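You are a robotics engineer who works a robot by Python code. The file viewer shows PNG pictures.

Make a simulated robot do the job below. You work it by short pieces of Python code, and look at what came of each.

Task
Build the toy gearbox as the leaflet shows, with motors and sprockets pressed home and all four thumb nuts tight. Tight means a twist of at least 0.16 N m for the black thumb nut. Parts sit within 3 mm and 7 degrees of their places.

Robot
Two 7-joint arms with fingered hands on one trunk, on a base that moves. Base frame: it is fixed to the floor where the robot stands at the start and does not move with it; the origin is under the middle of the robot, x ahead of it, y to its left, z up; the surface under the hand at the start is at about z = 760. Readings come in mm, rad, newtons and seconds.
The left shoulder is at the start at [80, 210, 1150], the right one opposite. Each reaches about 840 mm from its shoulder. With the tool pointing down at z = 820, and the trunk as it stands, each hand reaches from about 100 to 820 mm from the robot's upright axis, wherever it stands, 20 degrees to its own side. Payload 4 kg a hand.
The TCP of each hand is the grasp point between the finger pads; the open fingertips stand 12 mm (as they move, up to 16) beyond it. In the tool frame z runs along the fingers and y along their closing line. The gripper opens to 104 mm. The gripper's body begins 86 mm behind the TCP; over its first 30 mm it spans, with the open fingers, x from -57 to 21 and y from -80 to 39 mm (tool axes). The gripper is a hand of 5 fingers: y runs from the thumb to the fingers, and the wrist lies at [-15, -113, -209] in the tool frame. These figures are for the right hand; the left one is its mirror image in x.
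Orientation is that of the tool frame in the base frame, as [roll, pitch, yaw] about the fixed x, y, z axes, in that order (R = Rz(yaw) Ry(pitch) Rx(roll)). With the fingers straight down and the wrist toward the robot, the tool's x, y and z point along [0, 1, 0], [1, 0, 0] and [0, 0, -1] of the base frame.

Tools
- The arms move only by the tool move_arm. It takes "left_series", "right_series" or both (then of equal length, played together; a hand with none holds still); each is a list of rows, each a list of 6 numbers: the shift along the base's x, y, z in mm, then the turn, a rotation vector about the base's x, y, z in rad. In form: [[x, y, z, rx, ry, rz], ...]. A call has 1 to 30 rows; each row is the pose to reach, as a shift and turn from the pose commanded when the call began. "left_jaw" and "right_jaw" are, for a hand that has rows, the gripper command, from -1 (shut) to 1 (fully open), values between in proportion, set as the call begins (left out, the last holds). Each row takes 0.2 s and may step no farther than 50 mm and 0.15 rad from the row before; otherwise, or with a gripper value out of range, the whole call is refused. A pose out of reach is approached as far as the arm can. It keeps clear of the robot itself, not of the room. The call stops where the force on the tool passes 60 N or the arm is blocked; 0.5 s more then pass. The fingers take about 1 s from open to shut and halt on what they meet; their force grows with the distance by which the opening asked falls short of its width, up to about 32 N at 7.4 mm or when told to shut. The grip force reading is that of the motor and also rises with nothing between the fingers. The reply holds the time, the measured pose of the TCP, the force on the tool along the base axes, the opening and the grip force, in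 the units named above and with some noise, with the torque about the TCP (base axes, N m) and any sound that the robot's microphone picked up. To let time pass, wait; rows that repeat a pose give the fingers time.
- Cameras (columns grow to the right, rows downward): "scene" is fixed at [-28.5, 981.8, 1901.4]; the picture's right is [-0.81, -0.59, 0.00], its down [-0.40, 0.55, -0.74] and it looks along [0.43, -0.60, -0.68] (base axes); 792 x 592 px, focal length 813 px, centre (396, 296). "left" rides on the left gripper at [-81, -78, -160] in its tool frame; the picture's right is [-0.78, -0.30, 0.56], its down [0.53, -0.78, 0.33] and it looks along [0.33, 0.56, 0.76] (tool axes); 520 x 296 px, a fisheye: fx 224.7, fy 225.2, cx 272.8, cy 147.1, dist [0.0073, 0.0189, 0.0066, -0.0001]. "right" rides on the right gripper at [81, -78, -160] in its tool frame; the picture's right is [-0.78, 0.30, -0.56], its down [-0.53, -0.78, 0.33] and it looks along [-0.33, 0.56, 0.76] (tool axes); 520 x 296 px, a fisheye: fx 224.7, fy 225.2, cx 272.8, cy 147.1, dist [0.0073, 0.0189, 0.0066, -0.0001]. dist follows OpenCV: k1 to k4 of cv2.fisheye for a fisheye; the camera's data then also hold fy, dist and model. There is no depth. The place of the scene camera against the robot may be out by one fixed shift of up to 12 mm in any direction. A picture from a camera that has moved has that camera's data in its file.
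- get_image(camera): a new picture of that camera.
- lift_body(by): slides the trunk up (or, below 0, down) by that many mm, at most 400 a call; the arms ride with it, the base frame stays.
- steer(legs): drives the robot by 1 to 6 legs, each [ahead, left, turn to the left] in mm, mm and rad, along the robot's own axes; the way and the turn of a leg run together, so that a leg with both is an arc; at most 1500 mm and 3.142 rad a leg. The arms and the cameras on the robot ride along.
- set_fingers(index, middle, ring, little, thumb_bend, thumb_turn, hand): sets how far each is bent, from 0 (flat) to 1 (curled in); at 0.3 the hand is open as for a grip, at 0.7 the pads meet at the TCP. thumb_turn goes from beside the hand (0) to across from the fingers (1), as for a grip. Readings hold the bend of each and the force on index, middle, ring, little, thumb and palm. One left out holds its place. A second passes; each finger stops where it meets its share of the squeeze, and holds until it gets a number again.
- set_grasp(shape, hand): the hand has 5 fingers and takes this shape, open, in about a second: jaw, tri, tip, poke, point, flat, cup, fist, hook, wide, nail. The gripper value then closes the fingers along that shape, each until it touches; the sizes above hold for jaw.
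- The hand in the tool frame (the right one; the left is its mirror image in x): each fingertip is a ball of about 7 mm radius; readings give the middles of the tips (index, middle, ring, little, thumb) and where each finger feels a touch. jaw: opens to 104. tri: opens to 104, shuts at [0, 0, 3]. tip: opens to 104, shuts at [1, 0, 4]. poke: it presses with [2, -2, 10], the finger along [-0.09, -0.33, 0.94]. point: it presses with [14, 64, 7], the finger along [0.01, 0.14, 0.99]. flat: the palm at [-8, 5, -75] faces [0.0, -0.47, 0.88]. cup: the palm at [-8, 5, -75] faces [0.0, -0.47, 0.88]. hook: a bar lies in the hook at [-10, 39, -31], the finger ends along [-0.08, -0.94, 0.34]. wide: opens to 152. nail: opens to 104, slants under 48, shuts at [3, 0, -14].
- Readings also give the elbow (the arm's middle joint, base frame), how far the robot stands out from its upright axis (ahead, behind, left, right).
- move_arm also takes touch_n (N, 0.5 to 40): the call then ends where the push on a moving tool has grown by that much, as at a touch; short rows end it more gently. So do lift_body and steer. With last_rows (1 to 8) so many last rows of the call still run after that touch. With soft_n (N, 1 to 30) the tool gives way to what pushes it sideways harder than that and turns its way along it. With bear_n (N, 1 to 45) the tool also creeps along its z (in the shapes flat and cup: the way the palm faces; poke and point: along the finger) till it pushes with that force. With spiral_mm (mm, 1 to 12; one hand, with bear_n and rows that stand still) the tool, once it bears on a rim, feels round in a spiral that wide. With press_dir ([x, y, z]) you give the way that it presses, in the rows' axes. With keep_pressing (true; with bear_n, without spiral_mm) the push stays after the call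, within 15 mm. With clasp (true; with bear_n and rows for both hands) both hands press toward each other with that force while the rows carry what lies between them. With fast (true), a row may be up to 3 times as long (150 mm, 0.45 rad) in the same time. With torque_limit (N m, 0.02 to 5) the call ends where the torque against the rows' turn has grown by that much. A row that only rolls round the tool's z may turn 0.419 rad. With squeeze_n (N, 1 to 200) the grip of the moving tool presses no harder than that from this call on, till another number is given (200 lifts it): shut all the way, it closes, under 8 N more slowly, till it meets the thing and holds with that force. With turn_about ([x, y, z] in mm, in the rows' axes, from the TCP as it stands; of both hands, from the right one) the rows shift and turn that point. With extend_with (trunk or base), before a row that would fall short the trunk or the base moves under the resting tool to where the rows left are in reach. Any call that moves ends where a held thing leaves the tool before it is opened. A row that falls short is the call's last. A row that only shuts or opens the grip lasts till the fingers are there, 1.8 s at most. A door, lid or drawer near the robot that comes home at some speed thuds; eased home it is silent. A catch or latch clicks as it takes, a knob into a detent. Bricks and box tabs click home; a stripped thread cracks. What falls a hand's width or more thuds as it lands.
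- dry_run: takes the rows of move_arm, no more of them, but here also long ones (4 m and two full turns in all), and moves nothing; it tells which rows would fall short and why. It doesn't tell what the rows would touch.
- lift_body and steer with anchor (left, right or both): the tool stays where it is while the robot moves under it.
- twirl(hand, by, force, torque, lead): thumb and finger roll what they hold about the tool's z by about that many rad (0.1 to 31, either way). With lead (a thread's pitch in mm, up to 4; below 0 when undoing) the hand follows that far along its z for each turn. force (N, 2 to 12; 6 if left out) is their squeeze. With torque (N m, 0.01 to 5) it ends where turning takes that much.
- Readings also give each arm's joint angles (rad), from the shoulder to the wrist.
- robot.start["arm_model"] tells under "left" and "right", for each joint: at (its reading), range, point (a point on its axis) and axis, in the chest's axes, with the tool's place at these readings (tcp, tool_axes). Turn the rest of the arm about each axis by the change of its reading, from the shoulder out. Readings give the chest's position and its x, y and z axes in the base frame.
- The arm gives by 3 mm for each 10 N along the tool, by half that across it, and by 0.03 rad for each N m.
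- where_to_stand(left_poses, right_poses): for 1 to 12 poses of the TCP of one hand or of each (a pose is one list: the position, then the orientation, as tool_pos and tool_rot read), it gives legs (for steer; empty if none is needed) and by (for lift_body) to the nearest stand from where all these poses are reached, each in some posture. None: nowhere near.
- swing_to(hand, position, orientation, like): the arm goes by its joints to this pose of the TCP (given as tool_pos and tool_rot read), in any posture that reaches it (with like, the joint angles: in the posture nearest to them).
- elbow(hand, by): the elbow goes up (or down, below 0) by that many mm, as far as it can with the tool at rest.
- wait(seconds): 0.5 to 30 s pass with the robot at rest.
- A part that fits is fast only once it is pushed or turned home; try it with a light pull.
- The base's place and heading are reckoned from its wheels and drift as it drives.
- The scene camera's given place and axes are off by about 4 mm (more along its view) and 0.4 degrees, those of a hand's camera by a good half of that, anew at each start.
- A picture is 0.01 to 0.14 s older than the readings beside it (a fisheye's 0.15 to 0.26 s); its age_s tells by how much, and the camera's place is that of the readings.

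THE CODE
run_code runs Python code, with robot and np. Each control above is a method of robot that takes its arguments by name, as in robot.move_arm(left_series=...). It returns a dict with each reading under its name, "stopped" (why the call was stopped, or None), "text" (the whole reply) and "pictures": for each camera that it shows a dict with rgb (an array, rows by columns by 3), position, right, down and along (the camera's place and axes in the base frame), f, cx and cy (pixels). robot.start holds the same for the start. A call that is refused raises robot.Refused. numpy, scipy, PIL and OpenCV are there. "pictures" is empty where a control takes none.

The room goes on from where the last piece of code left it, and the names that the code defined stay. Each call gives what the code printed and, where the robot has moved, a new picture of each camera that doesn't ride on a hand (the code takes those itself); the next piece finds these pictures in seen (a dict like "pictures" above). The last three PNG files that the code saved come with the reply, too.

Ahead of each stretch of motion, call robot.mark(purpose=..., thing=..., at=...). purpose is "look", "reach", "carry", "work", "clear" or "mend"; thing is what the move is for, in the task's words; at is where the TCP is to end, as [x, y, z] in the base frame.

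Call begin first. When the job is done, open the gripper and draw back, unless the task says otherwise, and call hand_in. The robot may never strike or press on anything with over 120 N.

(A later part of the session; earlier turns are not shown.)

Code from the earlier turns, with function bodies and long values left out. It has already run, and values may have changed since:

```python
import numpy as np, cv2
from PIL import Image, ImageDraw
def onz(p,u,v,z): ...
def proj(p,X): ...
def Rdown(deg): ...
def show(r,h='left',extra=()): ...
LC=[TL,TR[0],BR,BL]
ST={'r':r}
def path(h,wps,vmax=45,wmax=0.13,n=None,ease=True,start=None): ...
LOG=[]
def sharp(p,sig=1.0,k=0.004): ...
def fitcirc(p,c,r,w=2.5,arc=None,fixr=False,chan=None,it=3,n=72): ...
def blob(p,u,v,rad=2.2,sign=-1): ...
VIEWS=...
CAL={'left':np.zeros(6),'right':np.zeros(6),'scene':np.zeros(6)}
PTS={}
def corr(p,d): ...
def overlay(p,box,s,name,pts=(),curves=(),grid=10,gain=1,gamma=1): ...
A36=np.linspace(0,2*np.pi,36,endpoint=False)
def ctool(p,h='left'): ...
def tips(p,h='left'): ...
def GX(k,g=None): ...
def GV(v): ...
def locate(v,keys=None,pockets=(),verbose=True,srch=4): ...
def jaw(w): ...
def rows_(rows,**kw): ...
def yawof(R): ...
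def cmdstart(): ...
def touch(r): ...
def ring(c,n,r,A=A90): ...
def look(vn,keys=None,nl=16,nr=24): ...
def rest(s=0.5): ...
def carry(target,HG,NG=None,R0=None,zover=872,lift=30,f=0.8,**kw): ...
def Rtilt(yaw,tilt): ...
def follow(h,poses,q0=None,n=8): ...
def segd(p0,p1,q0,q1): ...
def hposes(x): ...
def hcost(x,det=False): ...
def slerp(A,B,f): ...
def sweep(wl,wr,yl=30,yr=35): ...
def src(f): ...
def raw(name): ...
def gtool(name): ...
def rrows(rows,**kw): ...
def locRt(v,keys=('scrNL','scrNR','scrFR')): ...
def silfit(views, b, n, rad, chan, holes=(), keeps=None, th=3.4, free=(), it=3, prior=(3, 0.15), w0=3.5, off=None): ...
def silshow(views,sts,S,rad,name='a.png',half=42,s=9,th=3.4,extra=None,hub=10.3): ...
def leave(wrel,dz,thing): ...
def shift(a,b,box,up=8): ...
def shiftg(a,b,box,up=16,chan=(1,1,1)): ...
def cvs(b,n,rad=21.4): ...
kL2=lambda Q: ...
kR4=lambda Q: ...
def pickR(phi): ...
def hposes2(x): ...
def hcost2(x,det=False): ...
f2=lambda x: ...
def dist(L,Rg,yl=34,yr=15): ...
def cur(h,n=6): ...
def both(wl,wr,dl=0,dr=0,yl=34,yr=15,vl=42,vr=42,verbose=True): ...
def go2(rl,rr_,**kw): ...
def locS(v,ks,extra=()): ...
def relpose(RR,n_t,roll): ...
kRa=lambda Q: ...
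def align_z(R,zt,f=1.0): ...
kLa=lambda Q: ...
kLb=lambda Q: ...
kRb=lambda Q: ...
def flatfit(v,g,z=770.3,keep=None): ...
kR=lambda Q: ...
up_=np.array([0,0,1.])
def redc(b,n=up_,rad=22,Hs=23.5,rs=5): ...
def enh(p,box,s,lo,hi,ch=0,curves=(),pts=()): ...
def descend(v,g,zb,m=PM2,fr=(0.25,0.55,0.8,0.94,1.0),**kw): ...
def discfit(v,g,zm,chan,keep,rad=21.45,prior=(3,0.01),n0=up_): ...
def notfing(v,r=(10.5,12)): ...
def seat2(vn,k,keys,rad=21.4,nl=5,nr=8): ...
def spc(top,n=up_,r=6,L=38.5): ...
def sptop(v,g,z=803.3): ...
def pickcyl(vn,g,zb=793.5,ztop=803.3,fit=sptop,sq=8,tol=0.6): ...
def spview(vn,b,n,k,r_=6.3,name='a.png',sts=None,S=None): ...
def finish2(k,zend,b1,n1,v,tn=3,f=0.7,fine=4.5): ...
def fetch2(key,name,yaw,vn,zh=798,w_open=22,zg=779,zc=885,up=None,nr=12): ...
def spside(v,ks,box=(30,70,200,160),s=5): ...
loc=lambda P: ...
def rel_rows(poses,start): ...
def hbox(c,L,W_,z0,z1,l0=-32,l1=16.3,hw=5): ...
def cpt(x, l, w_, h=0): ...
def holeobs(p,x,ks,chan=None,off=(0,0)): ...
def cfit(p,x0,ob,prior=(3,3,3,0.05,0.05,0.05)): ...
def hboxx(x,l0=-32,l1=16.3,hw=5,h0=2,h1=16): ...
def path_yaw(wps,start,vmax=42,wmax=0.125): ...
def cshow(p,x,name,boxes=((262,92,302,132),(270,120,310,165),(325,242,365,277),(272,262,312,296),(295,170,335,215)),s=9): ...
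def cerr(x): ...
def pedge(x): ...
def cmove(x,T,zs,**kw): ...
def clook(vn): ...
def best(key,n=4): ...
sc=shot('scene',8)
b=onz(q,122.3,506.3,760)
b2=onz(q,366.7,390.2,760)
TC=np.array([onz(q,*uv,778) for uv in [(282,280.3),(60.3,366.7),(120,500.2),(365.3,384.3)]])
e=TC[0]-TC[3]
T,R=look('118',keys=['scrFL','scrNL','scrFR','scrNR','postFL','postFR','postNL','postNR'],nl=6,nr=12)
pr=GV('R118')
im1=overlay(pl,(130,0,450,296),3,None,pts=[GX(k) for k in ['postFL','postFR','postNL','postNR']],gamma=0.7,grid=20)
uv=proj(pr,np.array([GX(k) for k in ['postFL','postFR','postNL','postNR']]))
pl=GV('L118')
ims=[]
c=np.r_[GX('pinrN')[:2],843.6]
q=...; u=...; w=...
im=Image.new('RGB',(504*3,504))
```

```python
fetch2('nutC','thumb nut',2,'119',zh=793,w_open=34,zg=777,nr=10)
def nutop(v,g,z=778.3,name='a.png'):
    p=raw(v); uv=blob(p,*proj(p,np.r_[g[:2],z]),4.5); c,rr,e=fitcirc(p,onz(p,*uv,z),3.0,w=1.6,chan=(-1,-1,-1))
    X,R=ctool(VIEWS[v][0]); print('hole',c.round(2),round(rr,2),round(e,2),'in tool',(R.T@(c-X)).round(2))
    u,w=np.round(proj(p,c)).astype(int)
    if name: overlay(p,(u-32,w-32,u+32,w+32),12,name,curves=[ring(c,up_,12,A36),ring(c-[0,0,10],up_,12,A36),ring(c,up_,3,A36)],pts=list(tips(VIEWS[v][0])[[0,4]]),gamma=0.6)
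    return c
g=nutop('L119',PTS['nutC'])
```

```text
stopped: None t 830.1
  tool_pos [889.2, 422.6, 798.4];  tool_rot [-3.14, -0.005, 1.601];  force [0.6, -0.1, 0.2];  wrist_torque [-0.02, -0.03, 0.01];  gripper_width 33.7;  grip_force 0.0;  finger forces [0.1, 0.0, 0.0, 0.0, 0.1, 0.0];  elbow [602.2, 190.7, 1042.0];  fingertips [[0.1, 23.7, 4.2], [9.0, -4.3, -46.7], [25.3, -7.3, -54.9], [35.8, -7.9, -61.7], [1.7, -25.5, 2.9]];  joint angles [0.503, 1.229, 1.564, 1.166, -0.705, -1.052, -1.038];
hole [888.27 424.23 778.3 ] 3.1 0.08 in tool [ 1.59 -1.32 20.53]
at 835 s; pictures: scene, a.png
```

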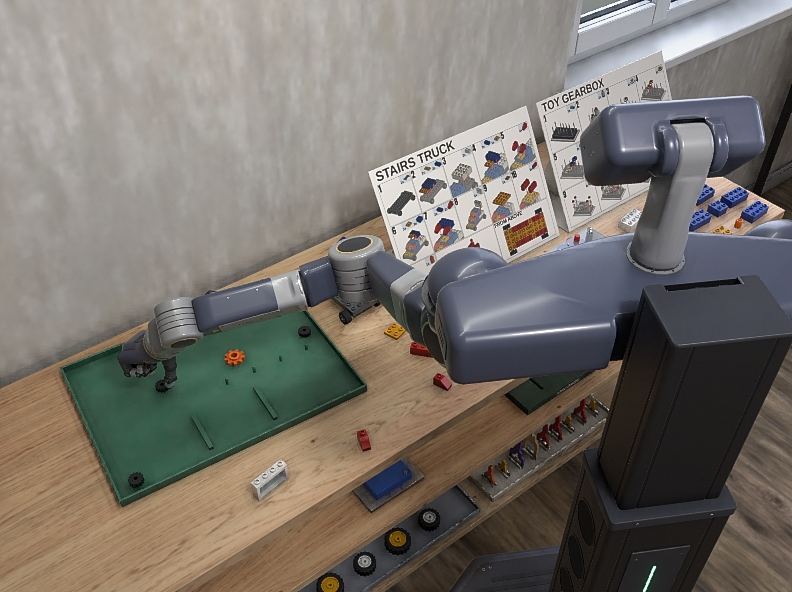

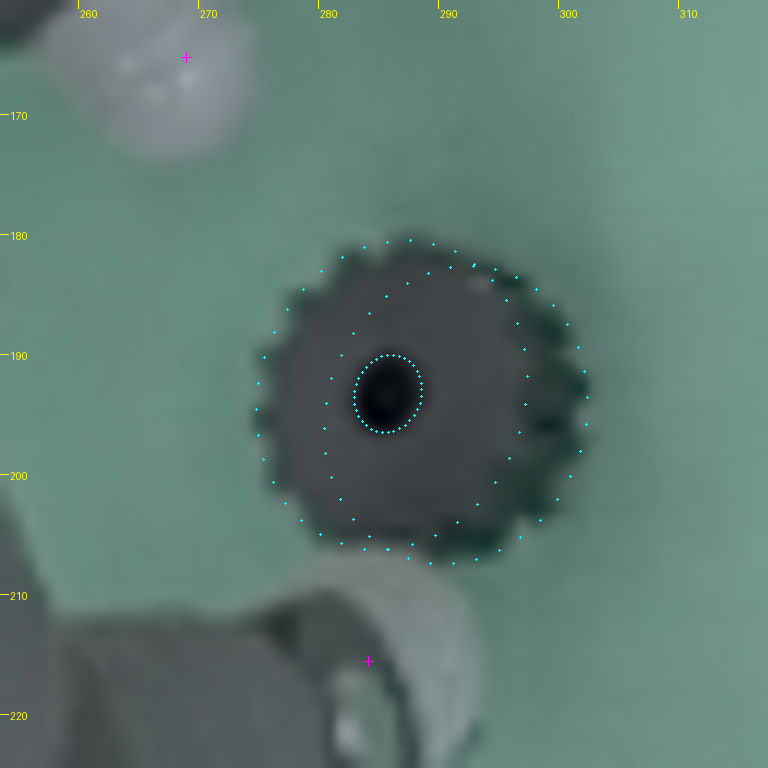

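```python
v3,gt=pickcyl('L119',g,zb=773.6,ztop=778.3,fit=nutop,sq=10,tol=0.6); print(gt)
```

```text
[ -0.67   0.76 -21.93] stopped in row 5 (left hand): the force on the tool changed by as much as was asked; the commanded pose now lies on the row's line, as far along as the tool got
hole [889.28 423.95 778.12] 3.17 0.04 in tool [-0.61 -0.48 -1.58]
off [-1.51  0.22  0.  ] dz -0.18 [596.7, 194.7, 1029.6]
stopped: None t 844.1
  tool_pos [888.4, 422.2, 775.8];  tool_rot [-3.14, -0.005, 1.601];  force [0.6, 0.5, -0.3];  wrist_torque [0.02, -0.01, -0.01];  gripper_width 21.1;  grip_force 9.8;  finger forces [9.0, 0.1, 0.1, 0.1, 9.1, 0.0];  elbow [597.9, 196.8, 1026.3];  fingertips [[-0.3, 17.2, 3.9], [7.6, -3.6, -55.9], [25.6, -6.0, -63.3], [35.5, -7.1, -69.0], [0.2, -16.9, 2.4]];
['left_touch: [[0.1, 13.3, 4.2], -, -, -, [0.4, -11.5, 3.2]]']
hole [889.33 423.24 777.13] 3.22 0.08 in tool [ 0.76 -0.   -1.58]
[ 0.755 -0.004 -1.576]
at 846 s; pictures: scene, a.png
```

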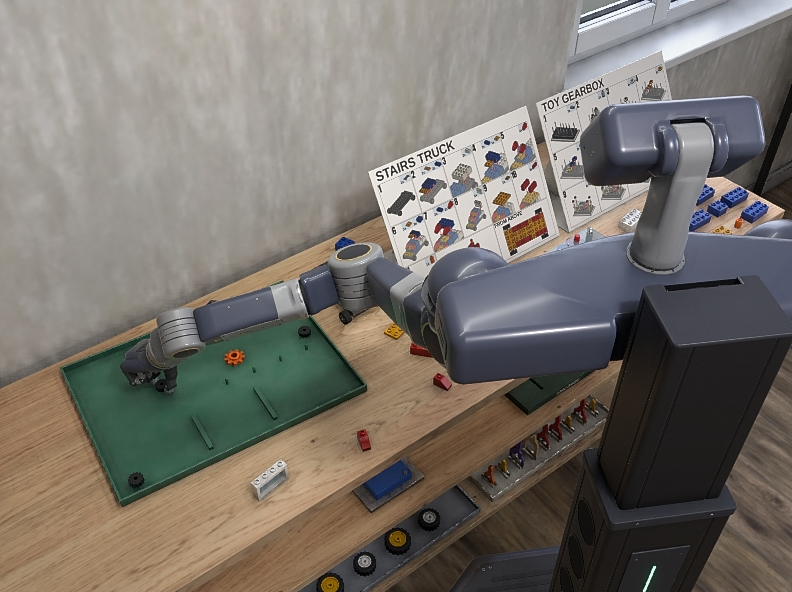

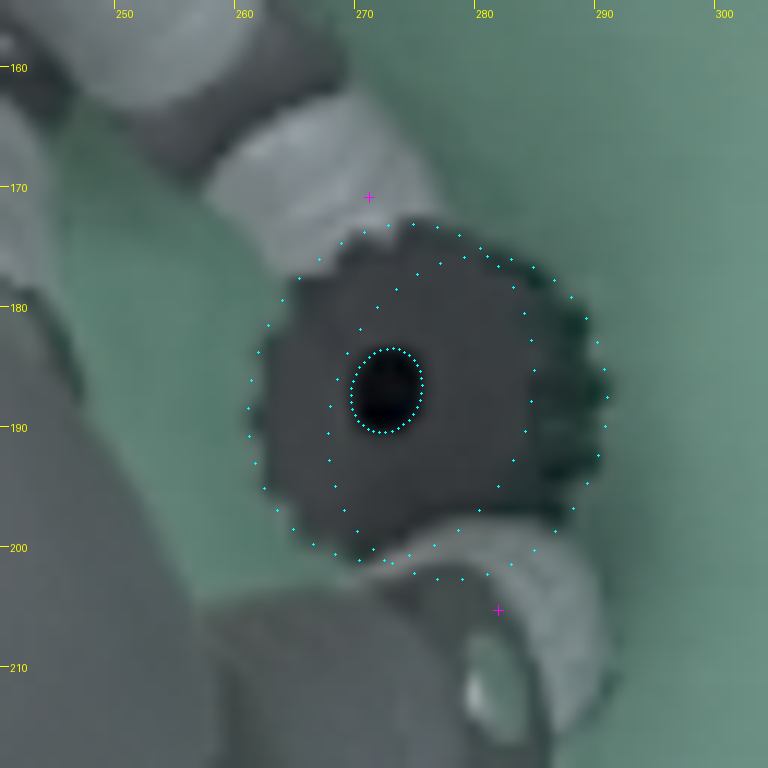

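```python
HG=np.array([0.76,0.3,12.0]); k='postNL'
robot.mark(purpose='carry',thing='thumb nut',at=[round(float(GX(k)[0])),round(float(GX(k)[1])),850])
r=carry(GX(k)+[0,0,5],HG,R0=Rdown(-20),zover=872,lift=30,pre=(3,10)); print(touch(r))
SK=['scrFL','scrNL','scrFR','scrNR','postFL','postFR','postNL','postNR']
T,R=look('120',keys=[s for s in SK if s!=k],nl=5,nr=10); print(T,yawof(R),R[:,2])
def nview(vn,k,top,n,name='a.png'):
    pl=GV('L'+vn); q=sharp(GV('R'+vn),1.0,0.015); ims=[]
    for i,(p,s) in enumerate(((pl,12),(q,15))):
        u,v=np.round(proj(p,top-6*n)).astype(int); h=30 if i==0 else 24
        ims.append(overlay(p,(u-h,v-h,u+h,v+h),s,None,curves=[ring(top,n,12,A36),ring(top-10*n,n,12,A36)],pts=[GX(k),top,top-13.8*n,GX(k)-[0,0,8.6]],gamma=0.6,grid=5))
    im=Image.new('RGB',(1440,720)); im.paste(ims[0],(0,0)); im.paste(ims[1],(720,0)); im.save(name)
top=T+R@np.array([0.76,0.0,-1.7]); nview('120',k,top,-R[:,2]); print(top-GX(k))
```

```text
stopped: None t 856.1
  tool_pos [419.8, -209.3, 857.7];  tool_rot [3.141, -0.003, 1.222];  force [-0.3, -0.2, -0.8];  wrist_torque [0.0, 0.0, 0.03];  gripper_width 21.2;  grip_force 10.0;  finger forces [8.8, 0.0, 0.0, 0.0, 8.8, 0.0];  elbow [136.2, 84.7, 1065.3];  fingertips [[-0.1, 17.7, 2.9], [8.8, -3.1, -58.2], [24.4, -6.0, -63.7], [37.2, -5.1, -70.8], [0.2, -16.9, 2.4]];
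['left_touch: [[-0.2, 12.7, 3.0], -, -, -, [0.0, -10.9, 2.9]]']
L120 delta [-0.43  0.62 -0.39] [-0.6 -0.5 -0.8] {'scrNL': [-0.0, 0.0], 'scrNR': [-0.0, -0.1], 'postFL': [-0.1, 1.8], 'postFR': [0.2, -0.1], 'postNR': [0.1, 0.1]}
[ 420.072 -210.141  857.31 ] -19.905649267048858 [ 0.003 -0.001 -1.   ]
[-1.366  0.729 18.883]
at 861 s; pictures: scene, a.png
```

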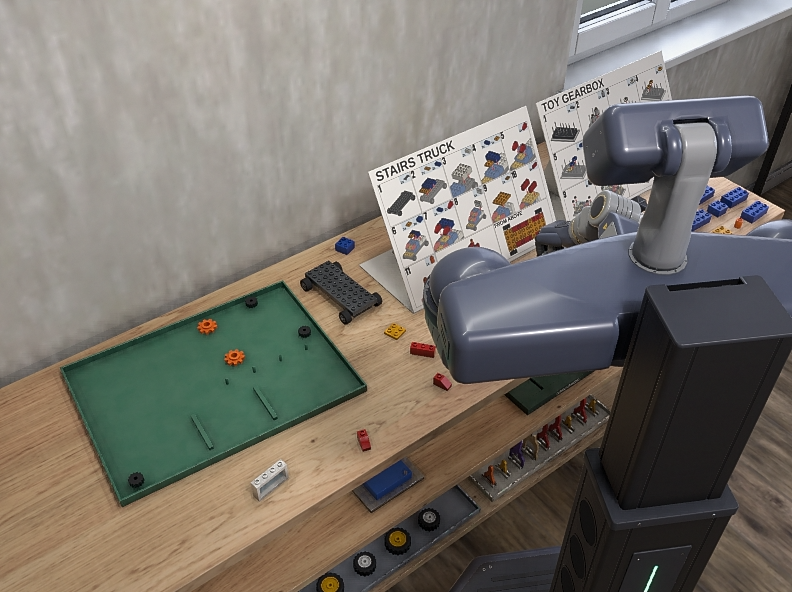

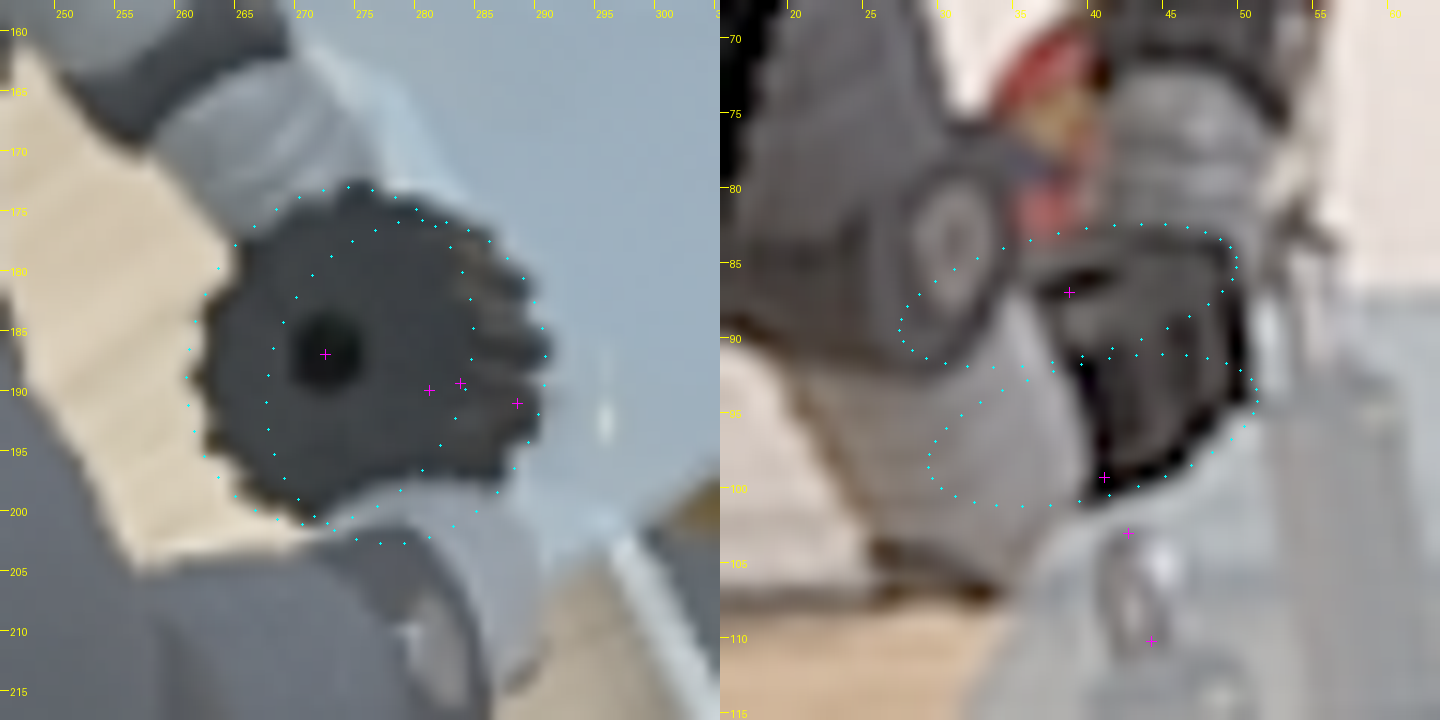

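```python
locate('L120',['scrFL','scrNL','scrFR','scrNR','postFR','postNR']); T,R=gtool('L120')
def nutin(v,zt=-1.7):
    p=raw(v); X,R=ctool(VIEWS[v][0]); g=X+R@np.array([0.8,0,zt]); c=nutop(v,g,g[2],name=None); return R.T@(c-X)
gt=nutin('L120'); bot=T+R@(gt+[0,0,13.8]); off=bot-GX(k); print(off)
d=-off[:2]; zs=[0.3,0.8,2,3.2]+list(np.arange(4.2,12.5,1.0))
r=rows_([[d[0],d[1],-z] for z in zs],touch_n=2); show(r); r=rest(); show(r,extra=('mean force',)); print(touch(r))
T,R=look('121',keys=['scrFL','scrNL','scrFR','scrNR','postFR','postNR'],nl=4,nr=8); gt=nutin('L121'); top=T+R@gt; print(T,top-GX(k)); nview('121',k,top,-R[:,2])
```

```text
L120 delta [-0.38  0.5  -0.38] [-0.7 -0.5 -0.4] {'scrNL': [-0.0, 0.1], 'scrNR': [-0.0, -0.1], 'postFR': [0.1, -0.0], 'postNR': [0.1, 0.1]}
hole [ 420.69 -210.35  858.67] 3.03 0.11 in tool [ 0.64  0.01 -1.7 ]
[-1.3    0.526  5.094]
stopped: stopped in row 13 (left hand): the force on the tool changed by as much as was asked; the commanded pose now lies on the row's line, as far along as the tool got t 866.1
  tool_pos [421.0, -209.0, 848.2];  tool_rot [3.141, -0.003, 1.222];  force [-1.7, -0.5, -0.9];  wrist_torque [-0.03, -0.05, 0.0];  gripper_width 21.7;  grip_force 10.2;  finger forces [8.2, 0.0, 0.1, 0.0, 9.5, 0.1];  elbow [134.8, 84.4, 1055.4];
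  >> left joints allow a turn about the tool's z of: [3.142, -1.396]
  >> stopped in row 13 (left hand): the force on the tool changed by as much as was asked; the commanded pose now lies on the row's line, as far along as the tool got
stopped: None t 866.8
  tool_pos [421.1, -209.1, 848.2];  tool_rot [3.139, -0.003, 1.222];  force [-1.3, 0.5, 0.0];  wrist_torque [0.01, 0.02, -0.04];  gripper_width 21.7;  grip_force 10.1;  finger forces [8.2, 0.0, 0.0, 0.1, 9.8, 0.1];  elbow [134.8, 84.4, 1055.4];  mean force [-1.66, 0.72, -0.78];
['left_touch: [[-1.1, 12.8, 4.1], -, -, -, [0.2, -11.2, 3.7]]']
L121 delta [-0.    0.01  0.92] [-0.5 -0.3 -1.4] {'scrNL': [0.1, 0.0], 'scrNR': [-0.0, -0.1], 'postFR': [-0.1, 0.0], 'postNR': [-0.1, 0.2]}
hole [ 421.41 -210.15  850.06] 2.98 0.33 in tool [ 0.1   0.33 -1.7 ]
[ 421.594 -209.937  847.639] [0.24  0.204 9.213]
at 871 s; pictures: scene, a.png
```

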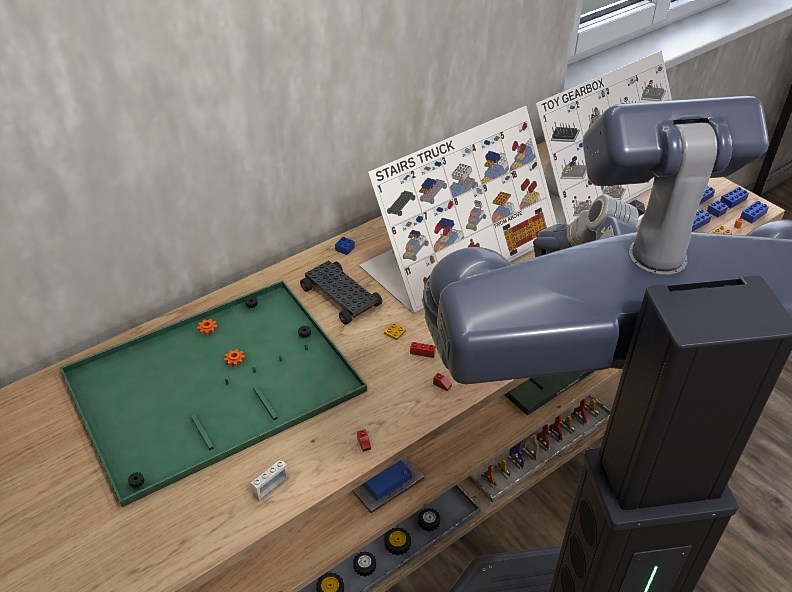

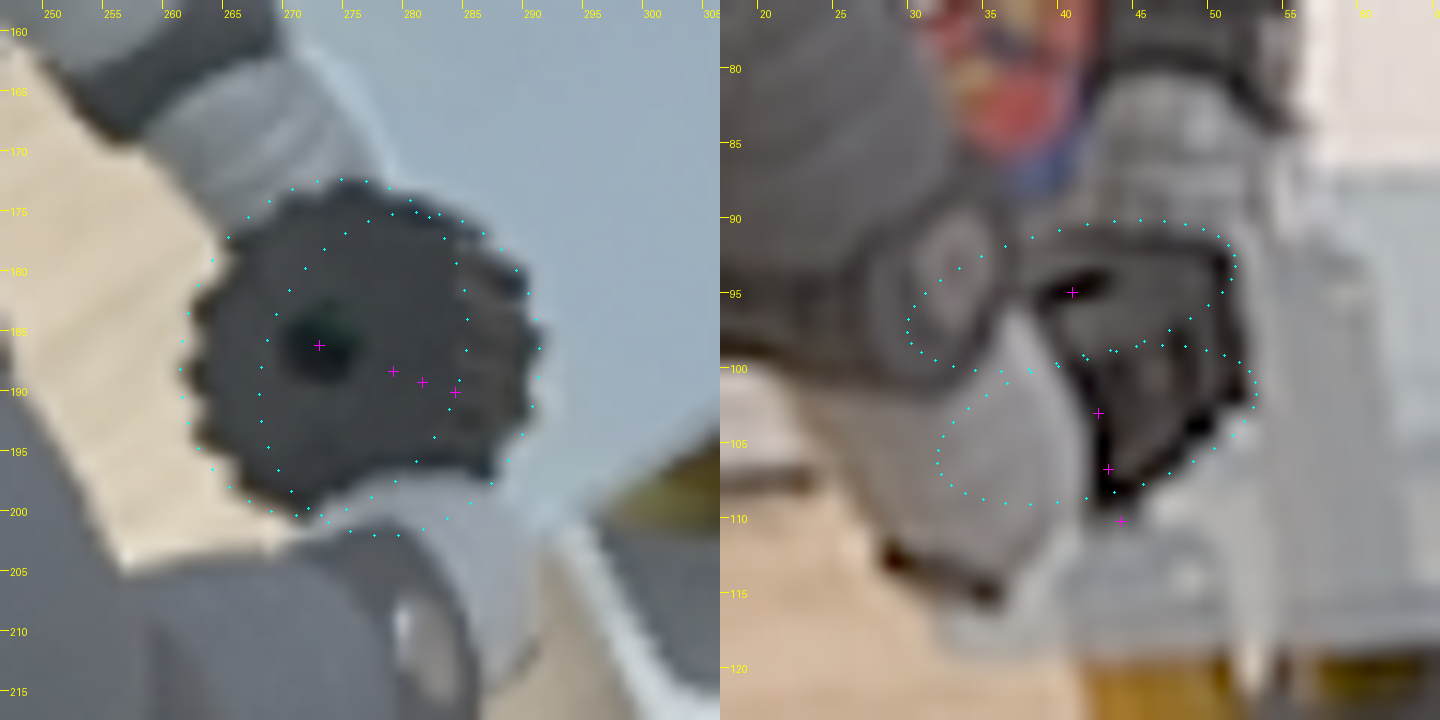

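```python
robot.mark(purpose='work',thing='thumb nut',at=[422,-210,844])
r=rows_([[-0.4,0.15,-z] for z in (0.3,0.8,1.4,2.0,2.6,3.2)],touch_n=2); show(r); r=rest(); show(r,extra=('mean force','fingertips')); print(touch(r))
```

```text
stopped: stopped in row 5 (left hand): the force on the tool changed by as much as was asked; the commanded pose now lies on the row's line, as far along as the tool got t 872.5
  tool_pos [421.4, -209.0, 848.0];  tool_rot [3.14, 0.001, 1.223];  force [-1.6, 0.0, 0.1];  wrist_torque [0.01, 0.02, 0.03];  gripper_width 22.4;  grip_force 10.1;  finger forces [8.3, 0.0, 0.1, 0.1, 9.4, 0.1];  elbow [134.3, 83.3, 1056.9];
  >> left joints allow a turn about the tool's z of: [3.142, -1.396]
  >> stopped in row 5 (left hand): the force on the tool changed by as much as was asked; the commanded pose now lies on the row's line, as far along as the tool got
stopped: None t 873.1
  tool_pos [421.4, -209.0, 848.0];  tool_rot [3.14, -0.001, 1.223];  force [-0.9, -0.3, 0.4];  wrist_torque [0.01, 0.01, 0.03];  gripper_width 22.4;  grip_force 10.5;  finger forces [8.3, 0.1, 0.1, 0.0, 9.3, 0.0];  elbow [134.3, 83.3, 1056.9];  mean force [-1.14, 0.09, -0.18];  fingertips [[-0.6, 16.6, 3.3], [8.8, -3.1, -58.2], [24.8, -4.5, -65.8], [37.2, -5.1, -70.8], [-0.2, -16.9, 3.2]];
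['left_touch: [[-0.9, 13.0, 2.9], -, -, -, [-0.2, -11.5, 3.3]]']
at 873 s; pictures: scene
```

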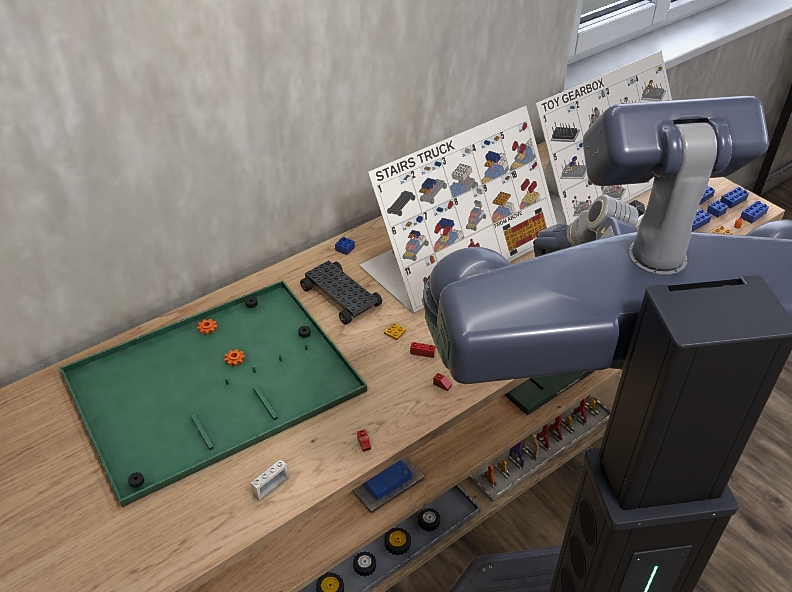

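```python
r=robot.twirl(hand='left',by=6.3,force=6,torque=0.2,lead=1.0); ST['r']=r; LOG.append(r); show(r,extra=('fingertips',)); print(touch(r))
r=rest()
T,R=look('122',keys=['scrFL','scrNL','scrFR','scrNR','postFR','postNR'],nl=6,nr=12)
def nutz(v,k,z0):
    # height of a nut's top on the axis of post k, from its hole
    p=GV(v); uv=blob(p,*proj(p,np.r_[GX(k)[:2],z0]),4.5); c,rr,e=fitcirc(p,onz(p,*uv,z0),3.0,w=1.6,chan=(-1,-1,-1)); uv=proj(p,c)
    zs=np.arange(840,856,0.05); d=np.linalg.norm(proj(p,np.c_[np.tile(GX(k)[:2],(len(zs),1)),zs])-uv,axis=1); print('nut top',zs[d.argmin()].round(2),'miss px',d.min().round(2),'r',round(rr,2),round(e,2)); return zs[d.argmin()]
nutz('L121',k,849); z=nutz('L122',k,848); print(T); nview('122',k,np.r_[GX(k)[:2],z],up_)
```

```text
stopped: None t 897.8
  tool_pos [421.8, -209.7, 846.0];  tool_rot [3.139, -0.002, 1.221];  force [0.9, -0.3, -0.6];  wrist_torque [-0.02, -0.01, 0.04];  gripper_width 29.0;  grip_force 0.0;  finger forces [0.0, 0.0, 0.0, 0.0, 0.0, 0.1];  elbow [137.3, 84.9, 1055.2];  fingertips [[-1.1, 22.0, 3.4], [7.9, -3.4, -50.9], [25.3, -5.7, -58.5], [35.2, -7.1, -65.6], [-0.4, -20.4, 3.0]];
  >> fingers rolled: 6.283
  >> strokes: 11
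[]
L122 delta [-0.92 -0.27  0.37] [-0.6 -0.9 -1.7] {'scrNL': [0.0, 0.1], 'scrNR': [-0.0, -0.1], 'postFR': [-0.1, -0.0], 'postNR': [-0.1, 0.1]}
nut top 849.75 miss px 0.09 r 2.98 0.33
nut top 848.2 miss px 0.02 r 2.91 0.26
[ 422.339 -210.23   846.013]
at 904 s; pictures: scene, a.png
```

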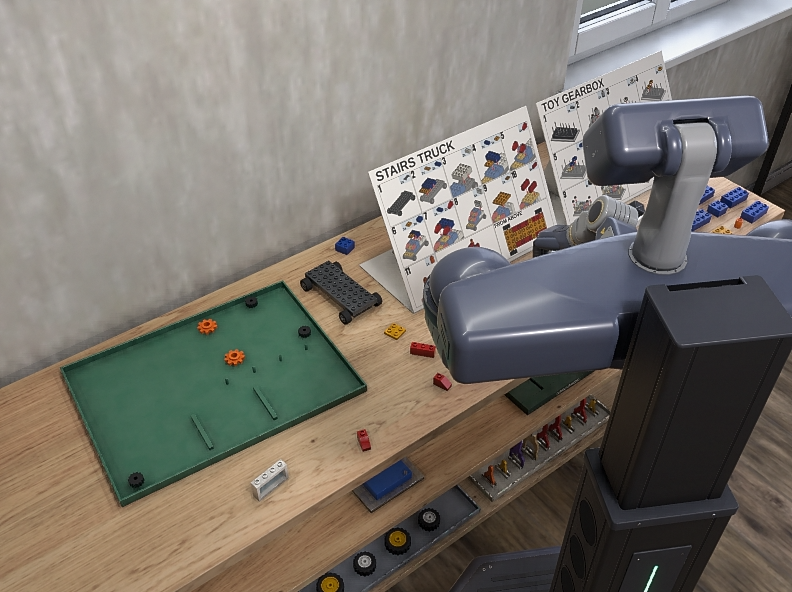

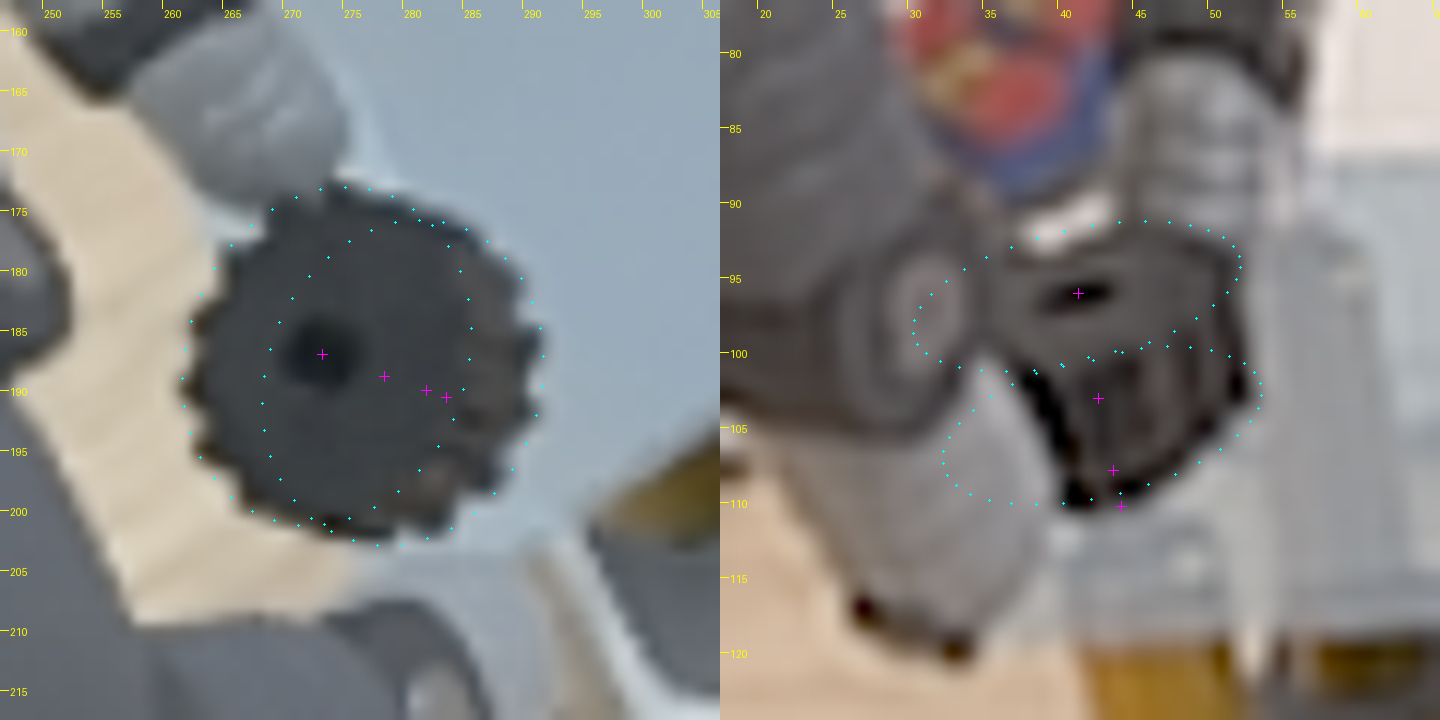

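```python
r=robot.twirl(hand='left',by=17,force=6,torque=0.2,lead=0.8); ST['r']=r; LOG.append(r); show(r,extra=('fingertips',)); print(touch(r))
r=rest()
T,R=look('123',keys=['scrFL','scrNL','scrFR','scrNR','postFR','postNR'],nl=6,nr=12)
z=nutz('L123',k,845.5); print(T); nview('123',k,np.r_[GX(k)[:2],z],up_)
```

```text
stopped: None t 976.6
  tool_pos [432.3, -223.9, 843.3];  tool_rot [3.136, -0.018, -0.768];  force [-0.3, -0.4, 7.2];  wrist_torque [0.04, -0.03, 0.01];  gripper_width 20.3;  grip_force 0.0;  finger forces [2.2, 0.1, 0.0, 0.0, 4.4, 0.0];  elbow [305.7, 46.0, 970.7];  fingertips [[-0.2, 14.6, 2.6], [8.7, -5.1, -49.2], [25.1, -6.7, -57.7], [36.2, -7.7, -63.0], [-0.6, -14.4, 2.0]];
  >> fingers rolled: 17.0
  >> strokes: 26
['left_touch: [[-3.5, 16.1, 12.4], -, -, -, [-3.4, -17.7, 11.1]]']
L123 delta [ 0.86  0.21 -0.27] [0.1 0.9 0.9] {'scrFL': [-0.1, -0.1], 'scrNL': [0.2, 0.1]}
nut top 846.4 miss px 0.44 r 2.47 0.21
[ 429.712 -223.716  843.424]
at 983 s; pictures: scene, a.png
```

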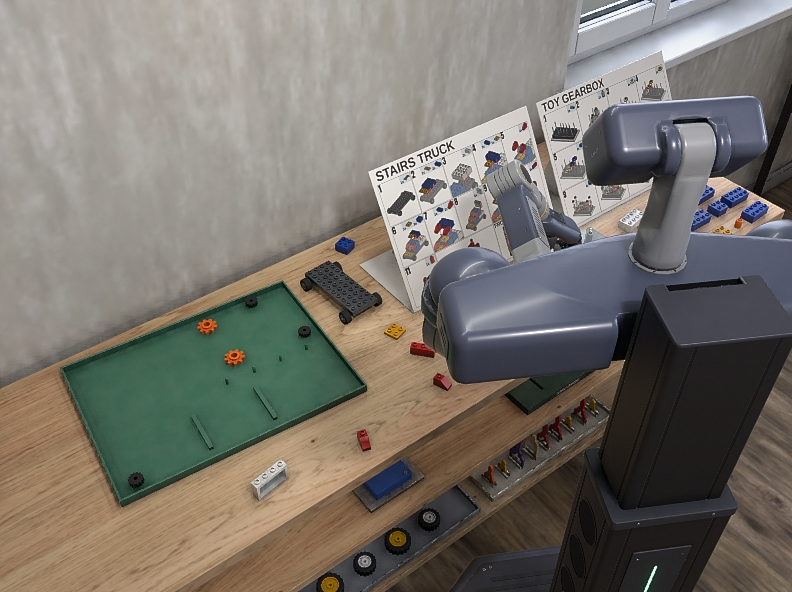

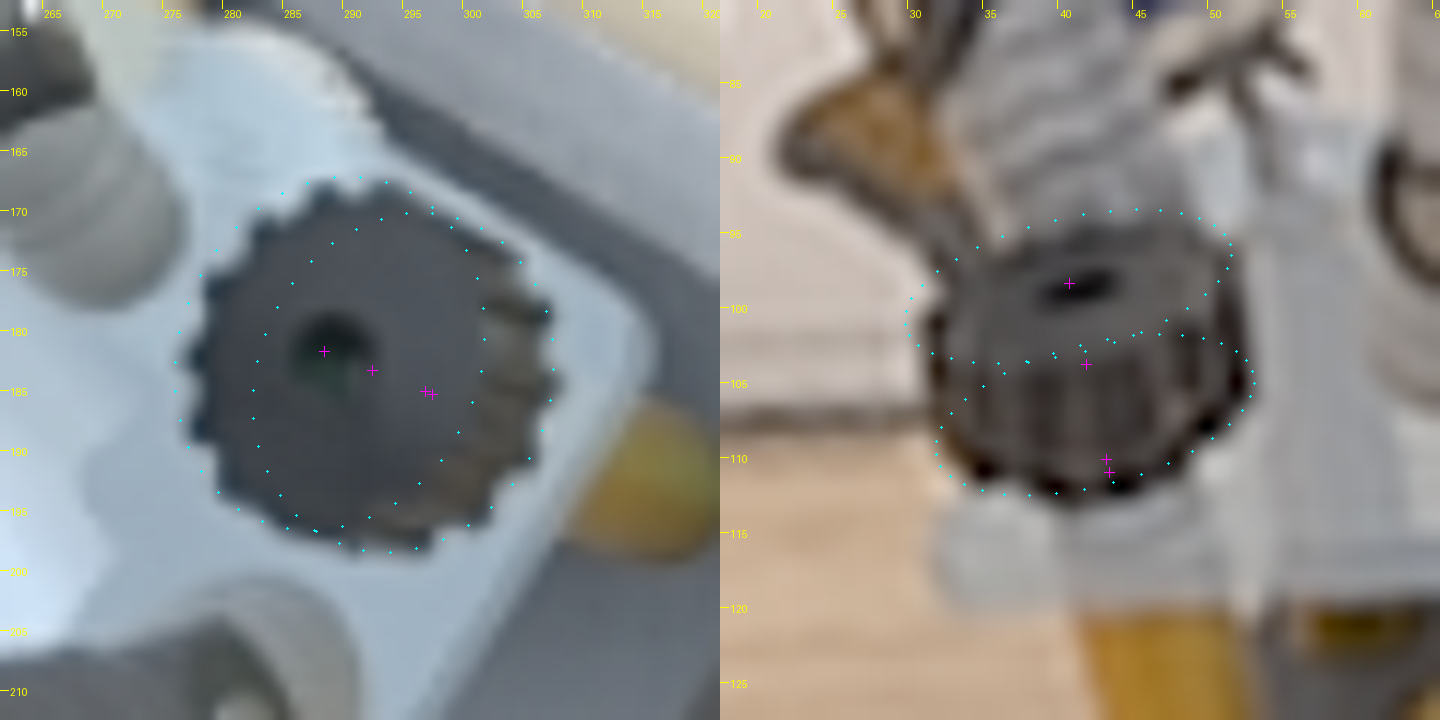

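```python
print(LOG[-1]['text'])
pl=GV('L123'); pr=GV('R123')
im=Image.new('RGB',(1040,1184)); im.paste(overlay(pl,(0,0,520,296),2,None,gamma=0.7,grid=50),(0,0)); im.paste(overlay(pr,(0,0,520,296),2,None,gamma=0.7,grid=50),(0,592)); im.save('a.png')
print(R.T@(np.r_[GX(k)[:2],846]-T), yawof(R))
g=robot.get_image(camera='left'); print([x for x in g.keys()])
```

```text
time: 976.6
left_tool_pos: [432.3, -223.9, 843.3]
left_tool_rot: [3.136, -0.018, -0.768]
left_force: [-0.3, -0.4, 7.2]
left_mean force: [0.25, -0.69, 5.27]
left_wrist_torque: [0.04, -0.03, 0.01]
left_gripper_width: 20.3
left_grip_force: 0.0
left_shape: tip
left_bend: [0.64, 0.94, 0.96, 0.97, 0.63, 1.0]
left_finger forces: [2.2, 0.1, 0.0, 0.0, 4.4, 0.0]
left_fingertips: [[-0.2, 14.6, 2.6], [8.7, -5.1, -49.2], [25.1, -6.7, -57.7], [36.2, -7.7, -63.0], [-0.6, -14.4, 2.0]]
left_touch: [[-3.5, 16.1, 12.4], -, -, -, [-3.4, -17.7, 11.1]]
left_joint angles: [-0.834, 1.009, 0.939, 1.134, -0.115, -1.724, -1.428]
left_elbow: [305.7, 46.0, 970.7]
right_tool_pos: [235.8, -380.2, 829.2]
right_tool_rot: [2.672, -0.371, 0.772]
right_force: [0.2, -0.7, 0.3]
right_mean force: [0.0, -0.03, -0.15]
right_wrist_torque: [-0.02, -0.01, 0.0]
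right_gripper_width: 96.8
right_grip_force: 0.0
right_shape: tip
right_bend: [0.31, 0.93, 0.95, 0.96, 0.34, 0.97]
right_finger forces: [0.1, 0.1, 0.0, 0.1, 0.0, 0.0]
right_fingertips: [[0.5, 56.8, 3.6], [-8.6, -4.4, -49.0], [-24.4, -7.4, -55.4], [-35.9, -8.0, -62.0], [-0.3, -59.6, 1.8]]
right_joint angles: [0.297, 0.084, 0.433, 1.799, 0.881, -1.15, -0.569]
right_elbow: [46.4, -1.3, 839.6]
trunk travel left (down, up): [-516.0, 324.0]
robot x, y, heading: [132.2, 202.9, -0.802]
stands out: [579.0, 270.0, 300.0, 448.0]
chest position: [130.2, 202.0, 1140.2]
chest axes: [[0.6957, -0.7183, -0.0017], [0.7183, 0.6957, 0.0011], [0.0004, -0.0019, 1.0]]
fingers rolled: 17.0
strokes: 26
[-15.136  -4.176  -2.885] -133.97013120500282
['stopped', 'text', 'taken', 'pictures']
at 985 s; pictures: a.png
```

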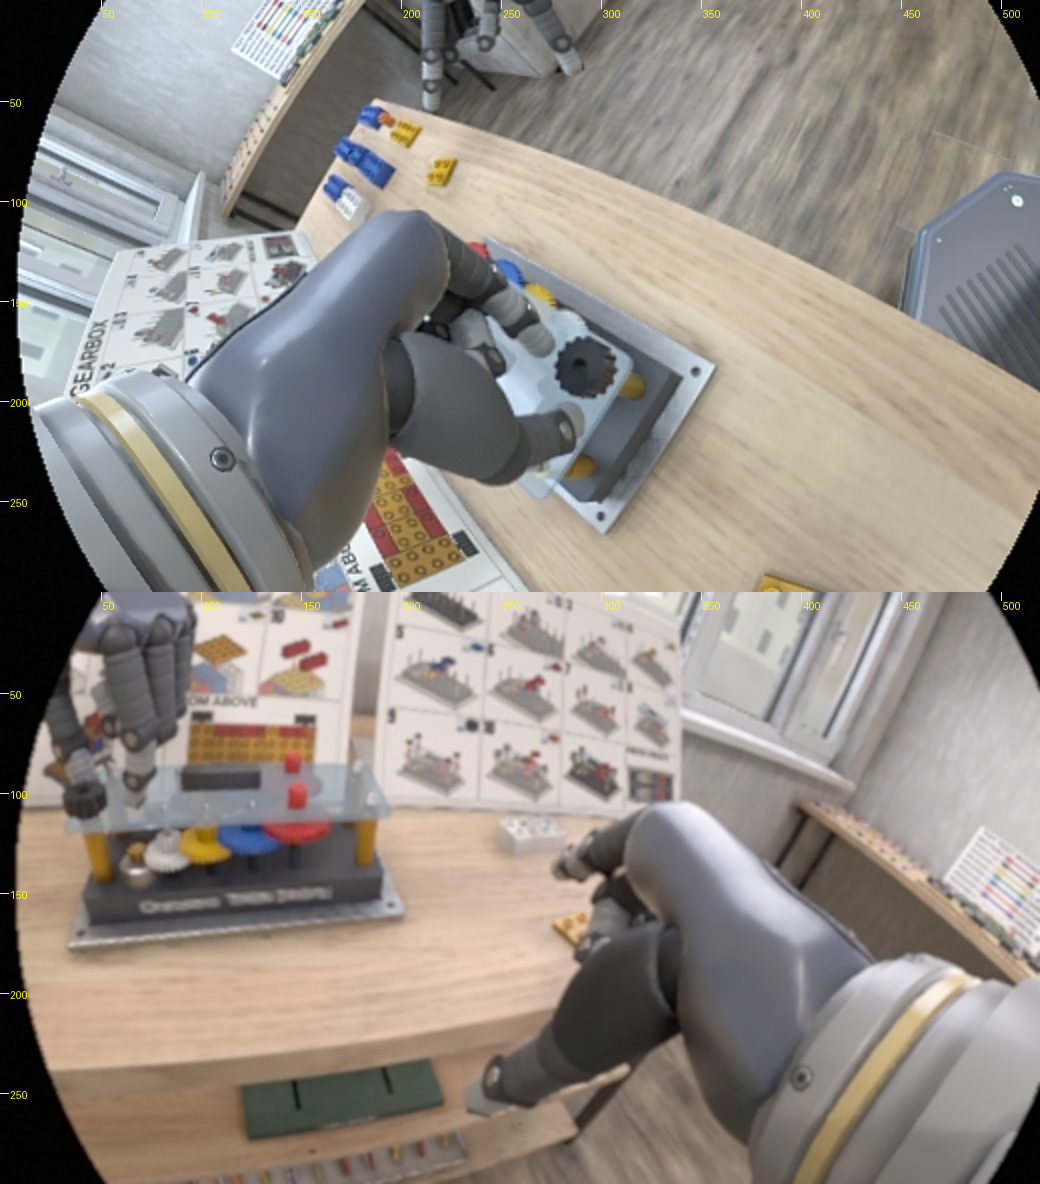

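```python
robot.mark(purpose='mend',thing='thumb nut',at=[422,-210,846])
Xc,Rc0=cmdstart(); Xm,Rm_=cur('left'); print(Xc,Xm,Xm-T)
dG=Xm-T   # robot's reading minus gearbox frame
Re=Rdown(-30); Te=np.r_[GX(k)[:2],846.3]-Re@np.array([0.4,0.0,0])+dG*[0.5,0.5,0]
w=[(np.r_[Xm[:2],847.0],Rm_),(np.r_[(Te+0.0)[:2]+[1.2,-0.2],847.3],Rdown(-120)),(np.r_[Te[:2],847],Rdown(-75)),(Te,Re)]
rows=path('left',w,start=(Xc,Rm_),vmax=7,wmax=0.135); rows=np.vstack([rows[:1],rows]); print(rows.round(2))
t=robot.dry_run(left_series=rows.tolist())['text']; print(t[:300])
```

```text
[ 429.543 -224.405  844.089] [ 430.011 -223.985  844.099] [ 0.299 -0.268  0.676]
[[ 0.22  1.18  2.99  0.    0.    0.01]
 [ 0.22  1.18  2.99  0.    0.    0.01]
 [-2.98  7.34  3.15  0.01  0.01  0.09]
 [-6.29 13.    3.21  0.01  0.01  0.21]
 [-7.02 13.63  3.2   0.01  0.01  0.34]
 [-7.36 13.68  3.17  0.01  0.01  0.47]
 [-7.6  13.72  3.12  0.01  0.01  0.61]
 [-7.77 13.75  3.06  0.01  0.02  0.74]
 [-7.86 13.76  2.99  0.01  0.02  0.88]
 [-7.9  13.77  2.92  0.01  0.02  1.01]
 [-7.9  13.77  2.84  0.01  0.02  1.14]
 [-7.9  13.77  2.74  0.01  0.02  1.28]
 [-7.9  13.77  2.63  0.01  0.02  1.41]
 [-7.9  13.77  2.5   0.    0.02  1.55]
 [-7.9  13.77  2.36  0.    0.02  1.68]
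 [-7.9  13.77  2.26  0.    0.02  1.77]
 [-7.9  13.77  2.21  0.    0.02  1.81]]
every row is in reach
left fingertips at the last pose, as now bent (base frame): [[440.0, -220.0, 843.0], [424.0, -201.0, 893.0], [430.0, -186.0, 902.0], [434.0, -176.0, 908.0], [406.0, -201.0, 842.0]]
at 991 s; pictures: scene
```

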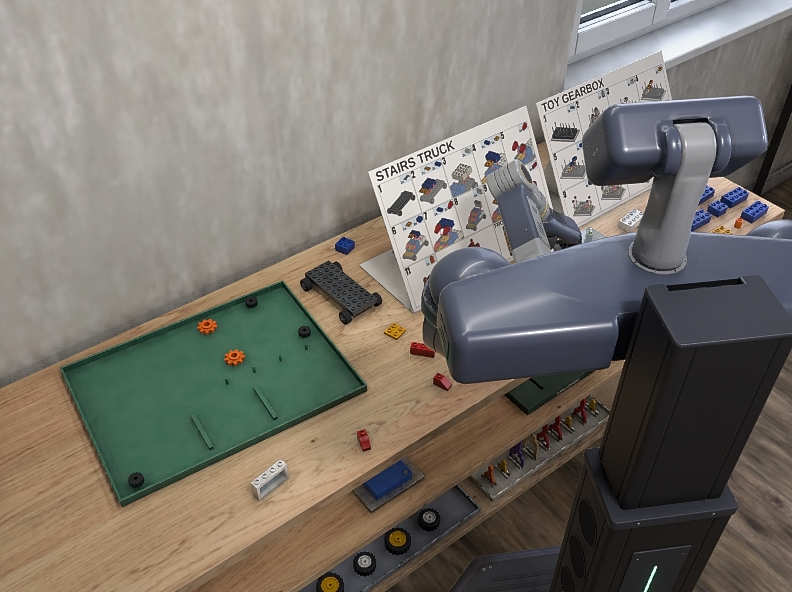

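```python
r=rows_(rows,left_jaw=jaw(40)); print(r['stopped']); r=rest(); show(r,extra=('joint angles','mean force'))
T,R=look('124',keys=['scrFL','scrNL','scrFR','scrNR','postFR','postNR'],nl=6,nr=12)
z=nutz('L124',k,845.5); print(T,R.T@(np.r_[GX(k)[:2],z]-T),R[:,2]); nview('124',k,np.r_[GX(k)[:2],z],up_)
```

```text
None
stopped: None t 997.3
  tool_pos [423.5, -208.4, 846.1];  tool_rot [-3.14, -0.002, 1.046];  force [0.4, 0.9, 0.7];  wrist_torque [0.02, 0.02, -0.01];  gripper_width 41.9;  grip_force 0.2;  finger forces [0.0, 0.0, 0.0, 0.0, 0.0, 0.0];  elbow [187.1, 104.4, 960.4];  joint angles [-1.377, 0.956, 1.063, 1.368, -1.175, -1.295, 0.557];  mean force [0.57, 0.42, 0.19];
L124 delta [0.78 0.09 0.12] [1.3 0.5 3.1] {'scrNL': [-0.2, -0.2], 'scrNR': [0.1, 0.1], 'postFR': [0.4, -0.2], 'postNR': [0.1, 0.2]}
nut top 845.7 miss px 0.39 r 2.63 0.24
[ 423.629 -210.445  845.258] [-0.722 -1.821 -0.442] [ 0.001  0.005 -1.   ]
at 1003 s; pictures: scene, a.png
```

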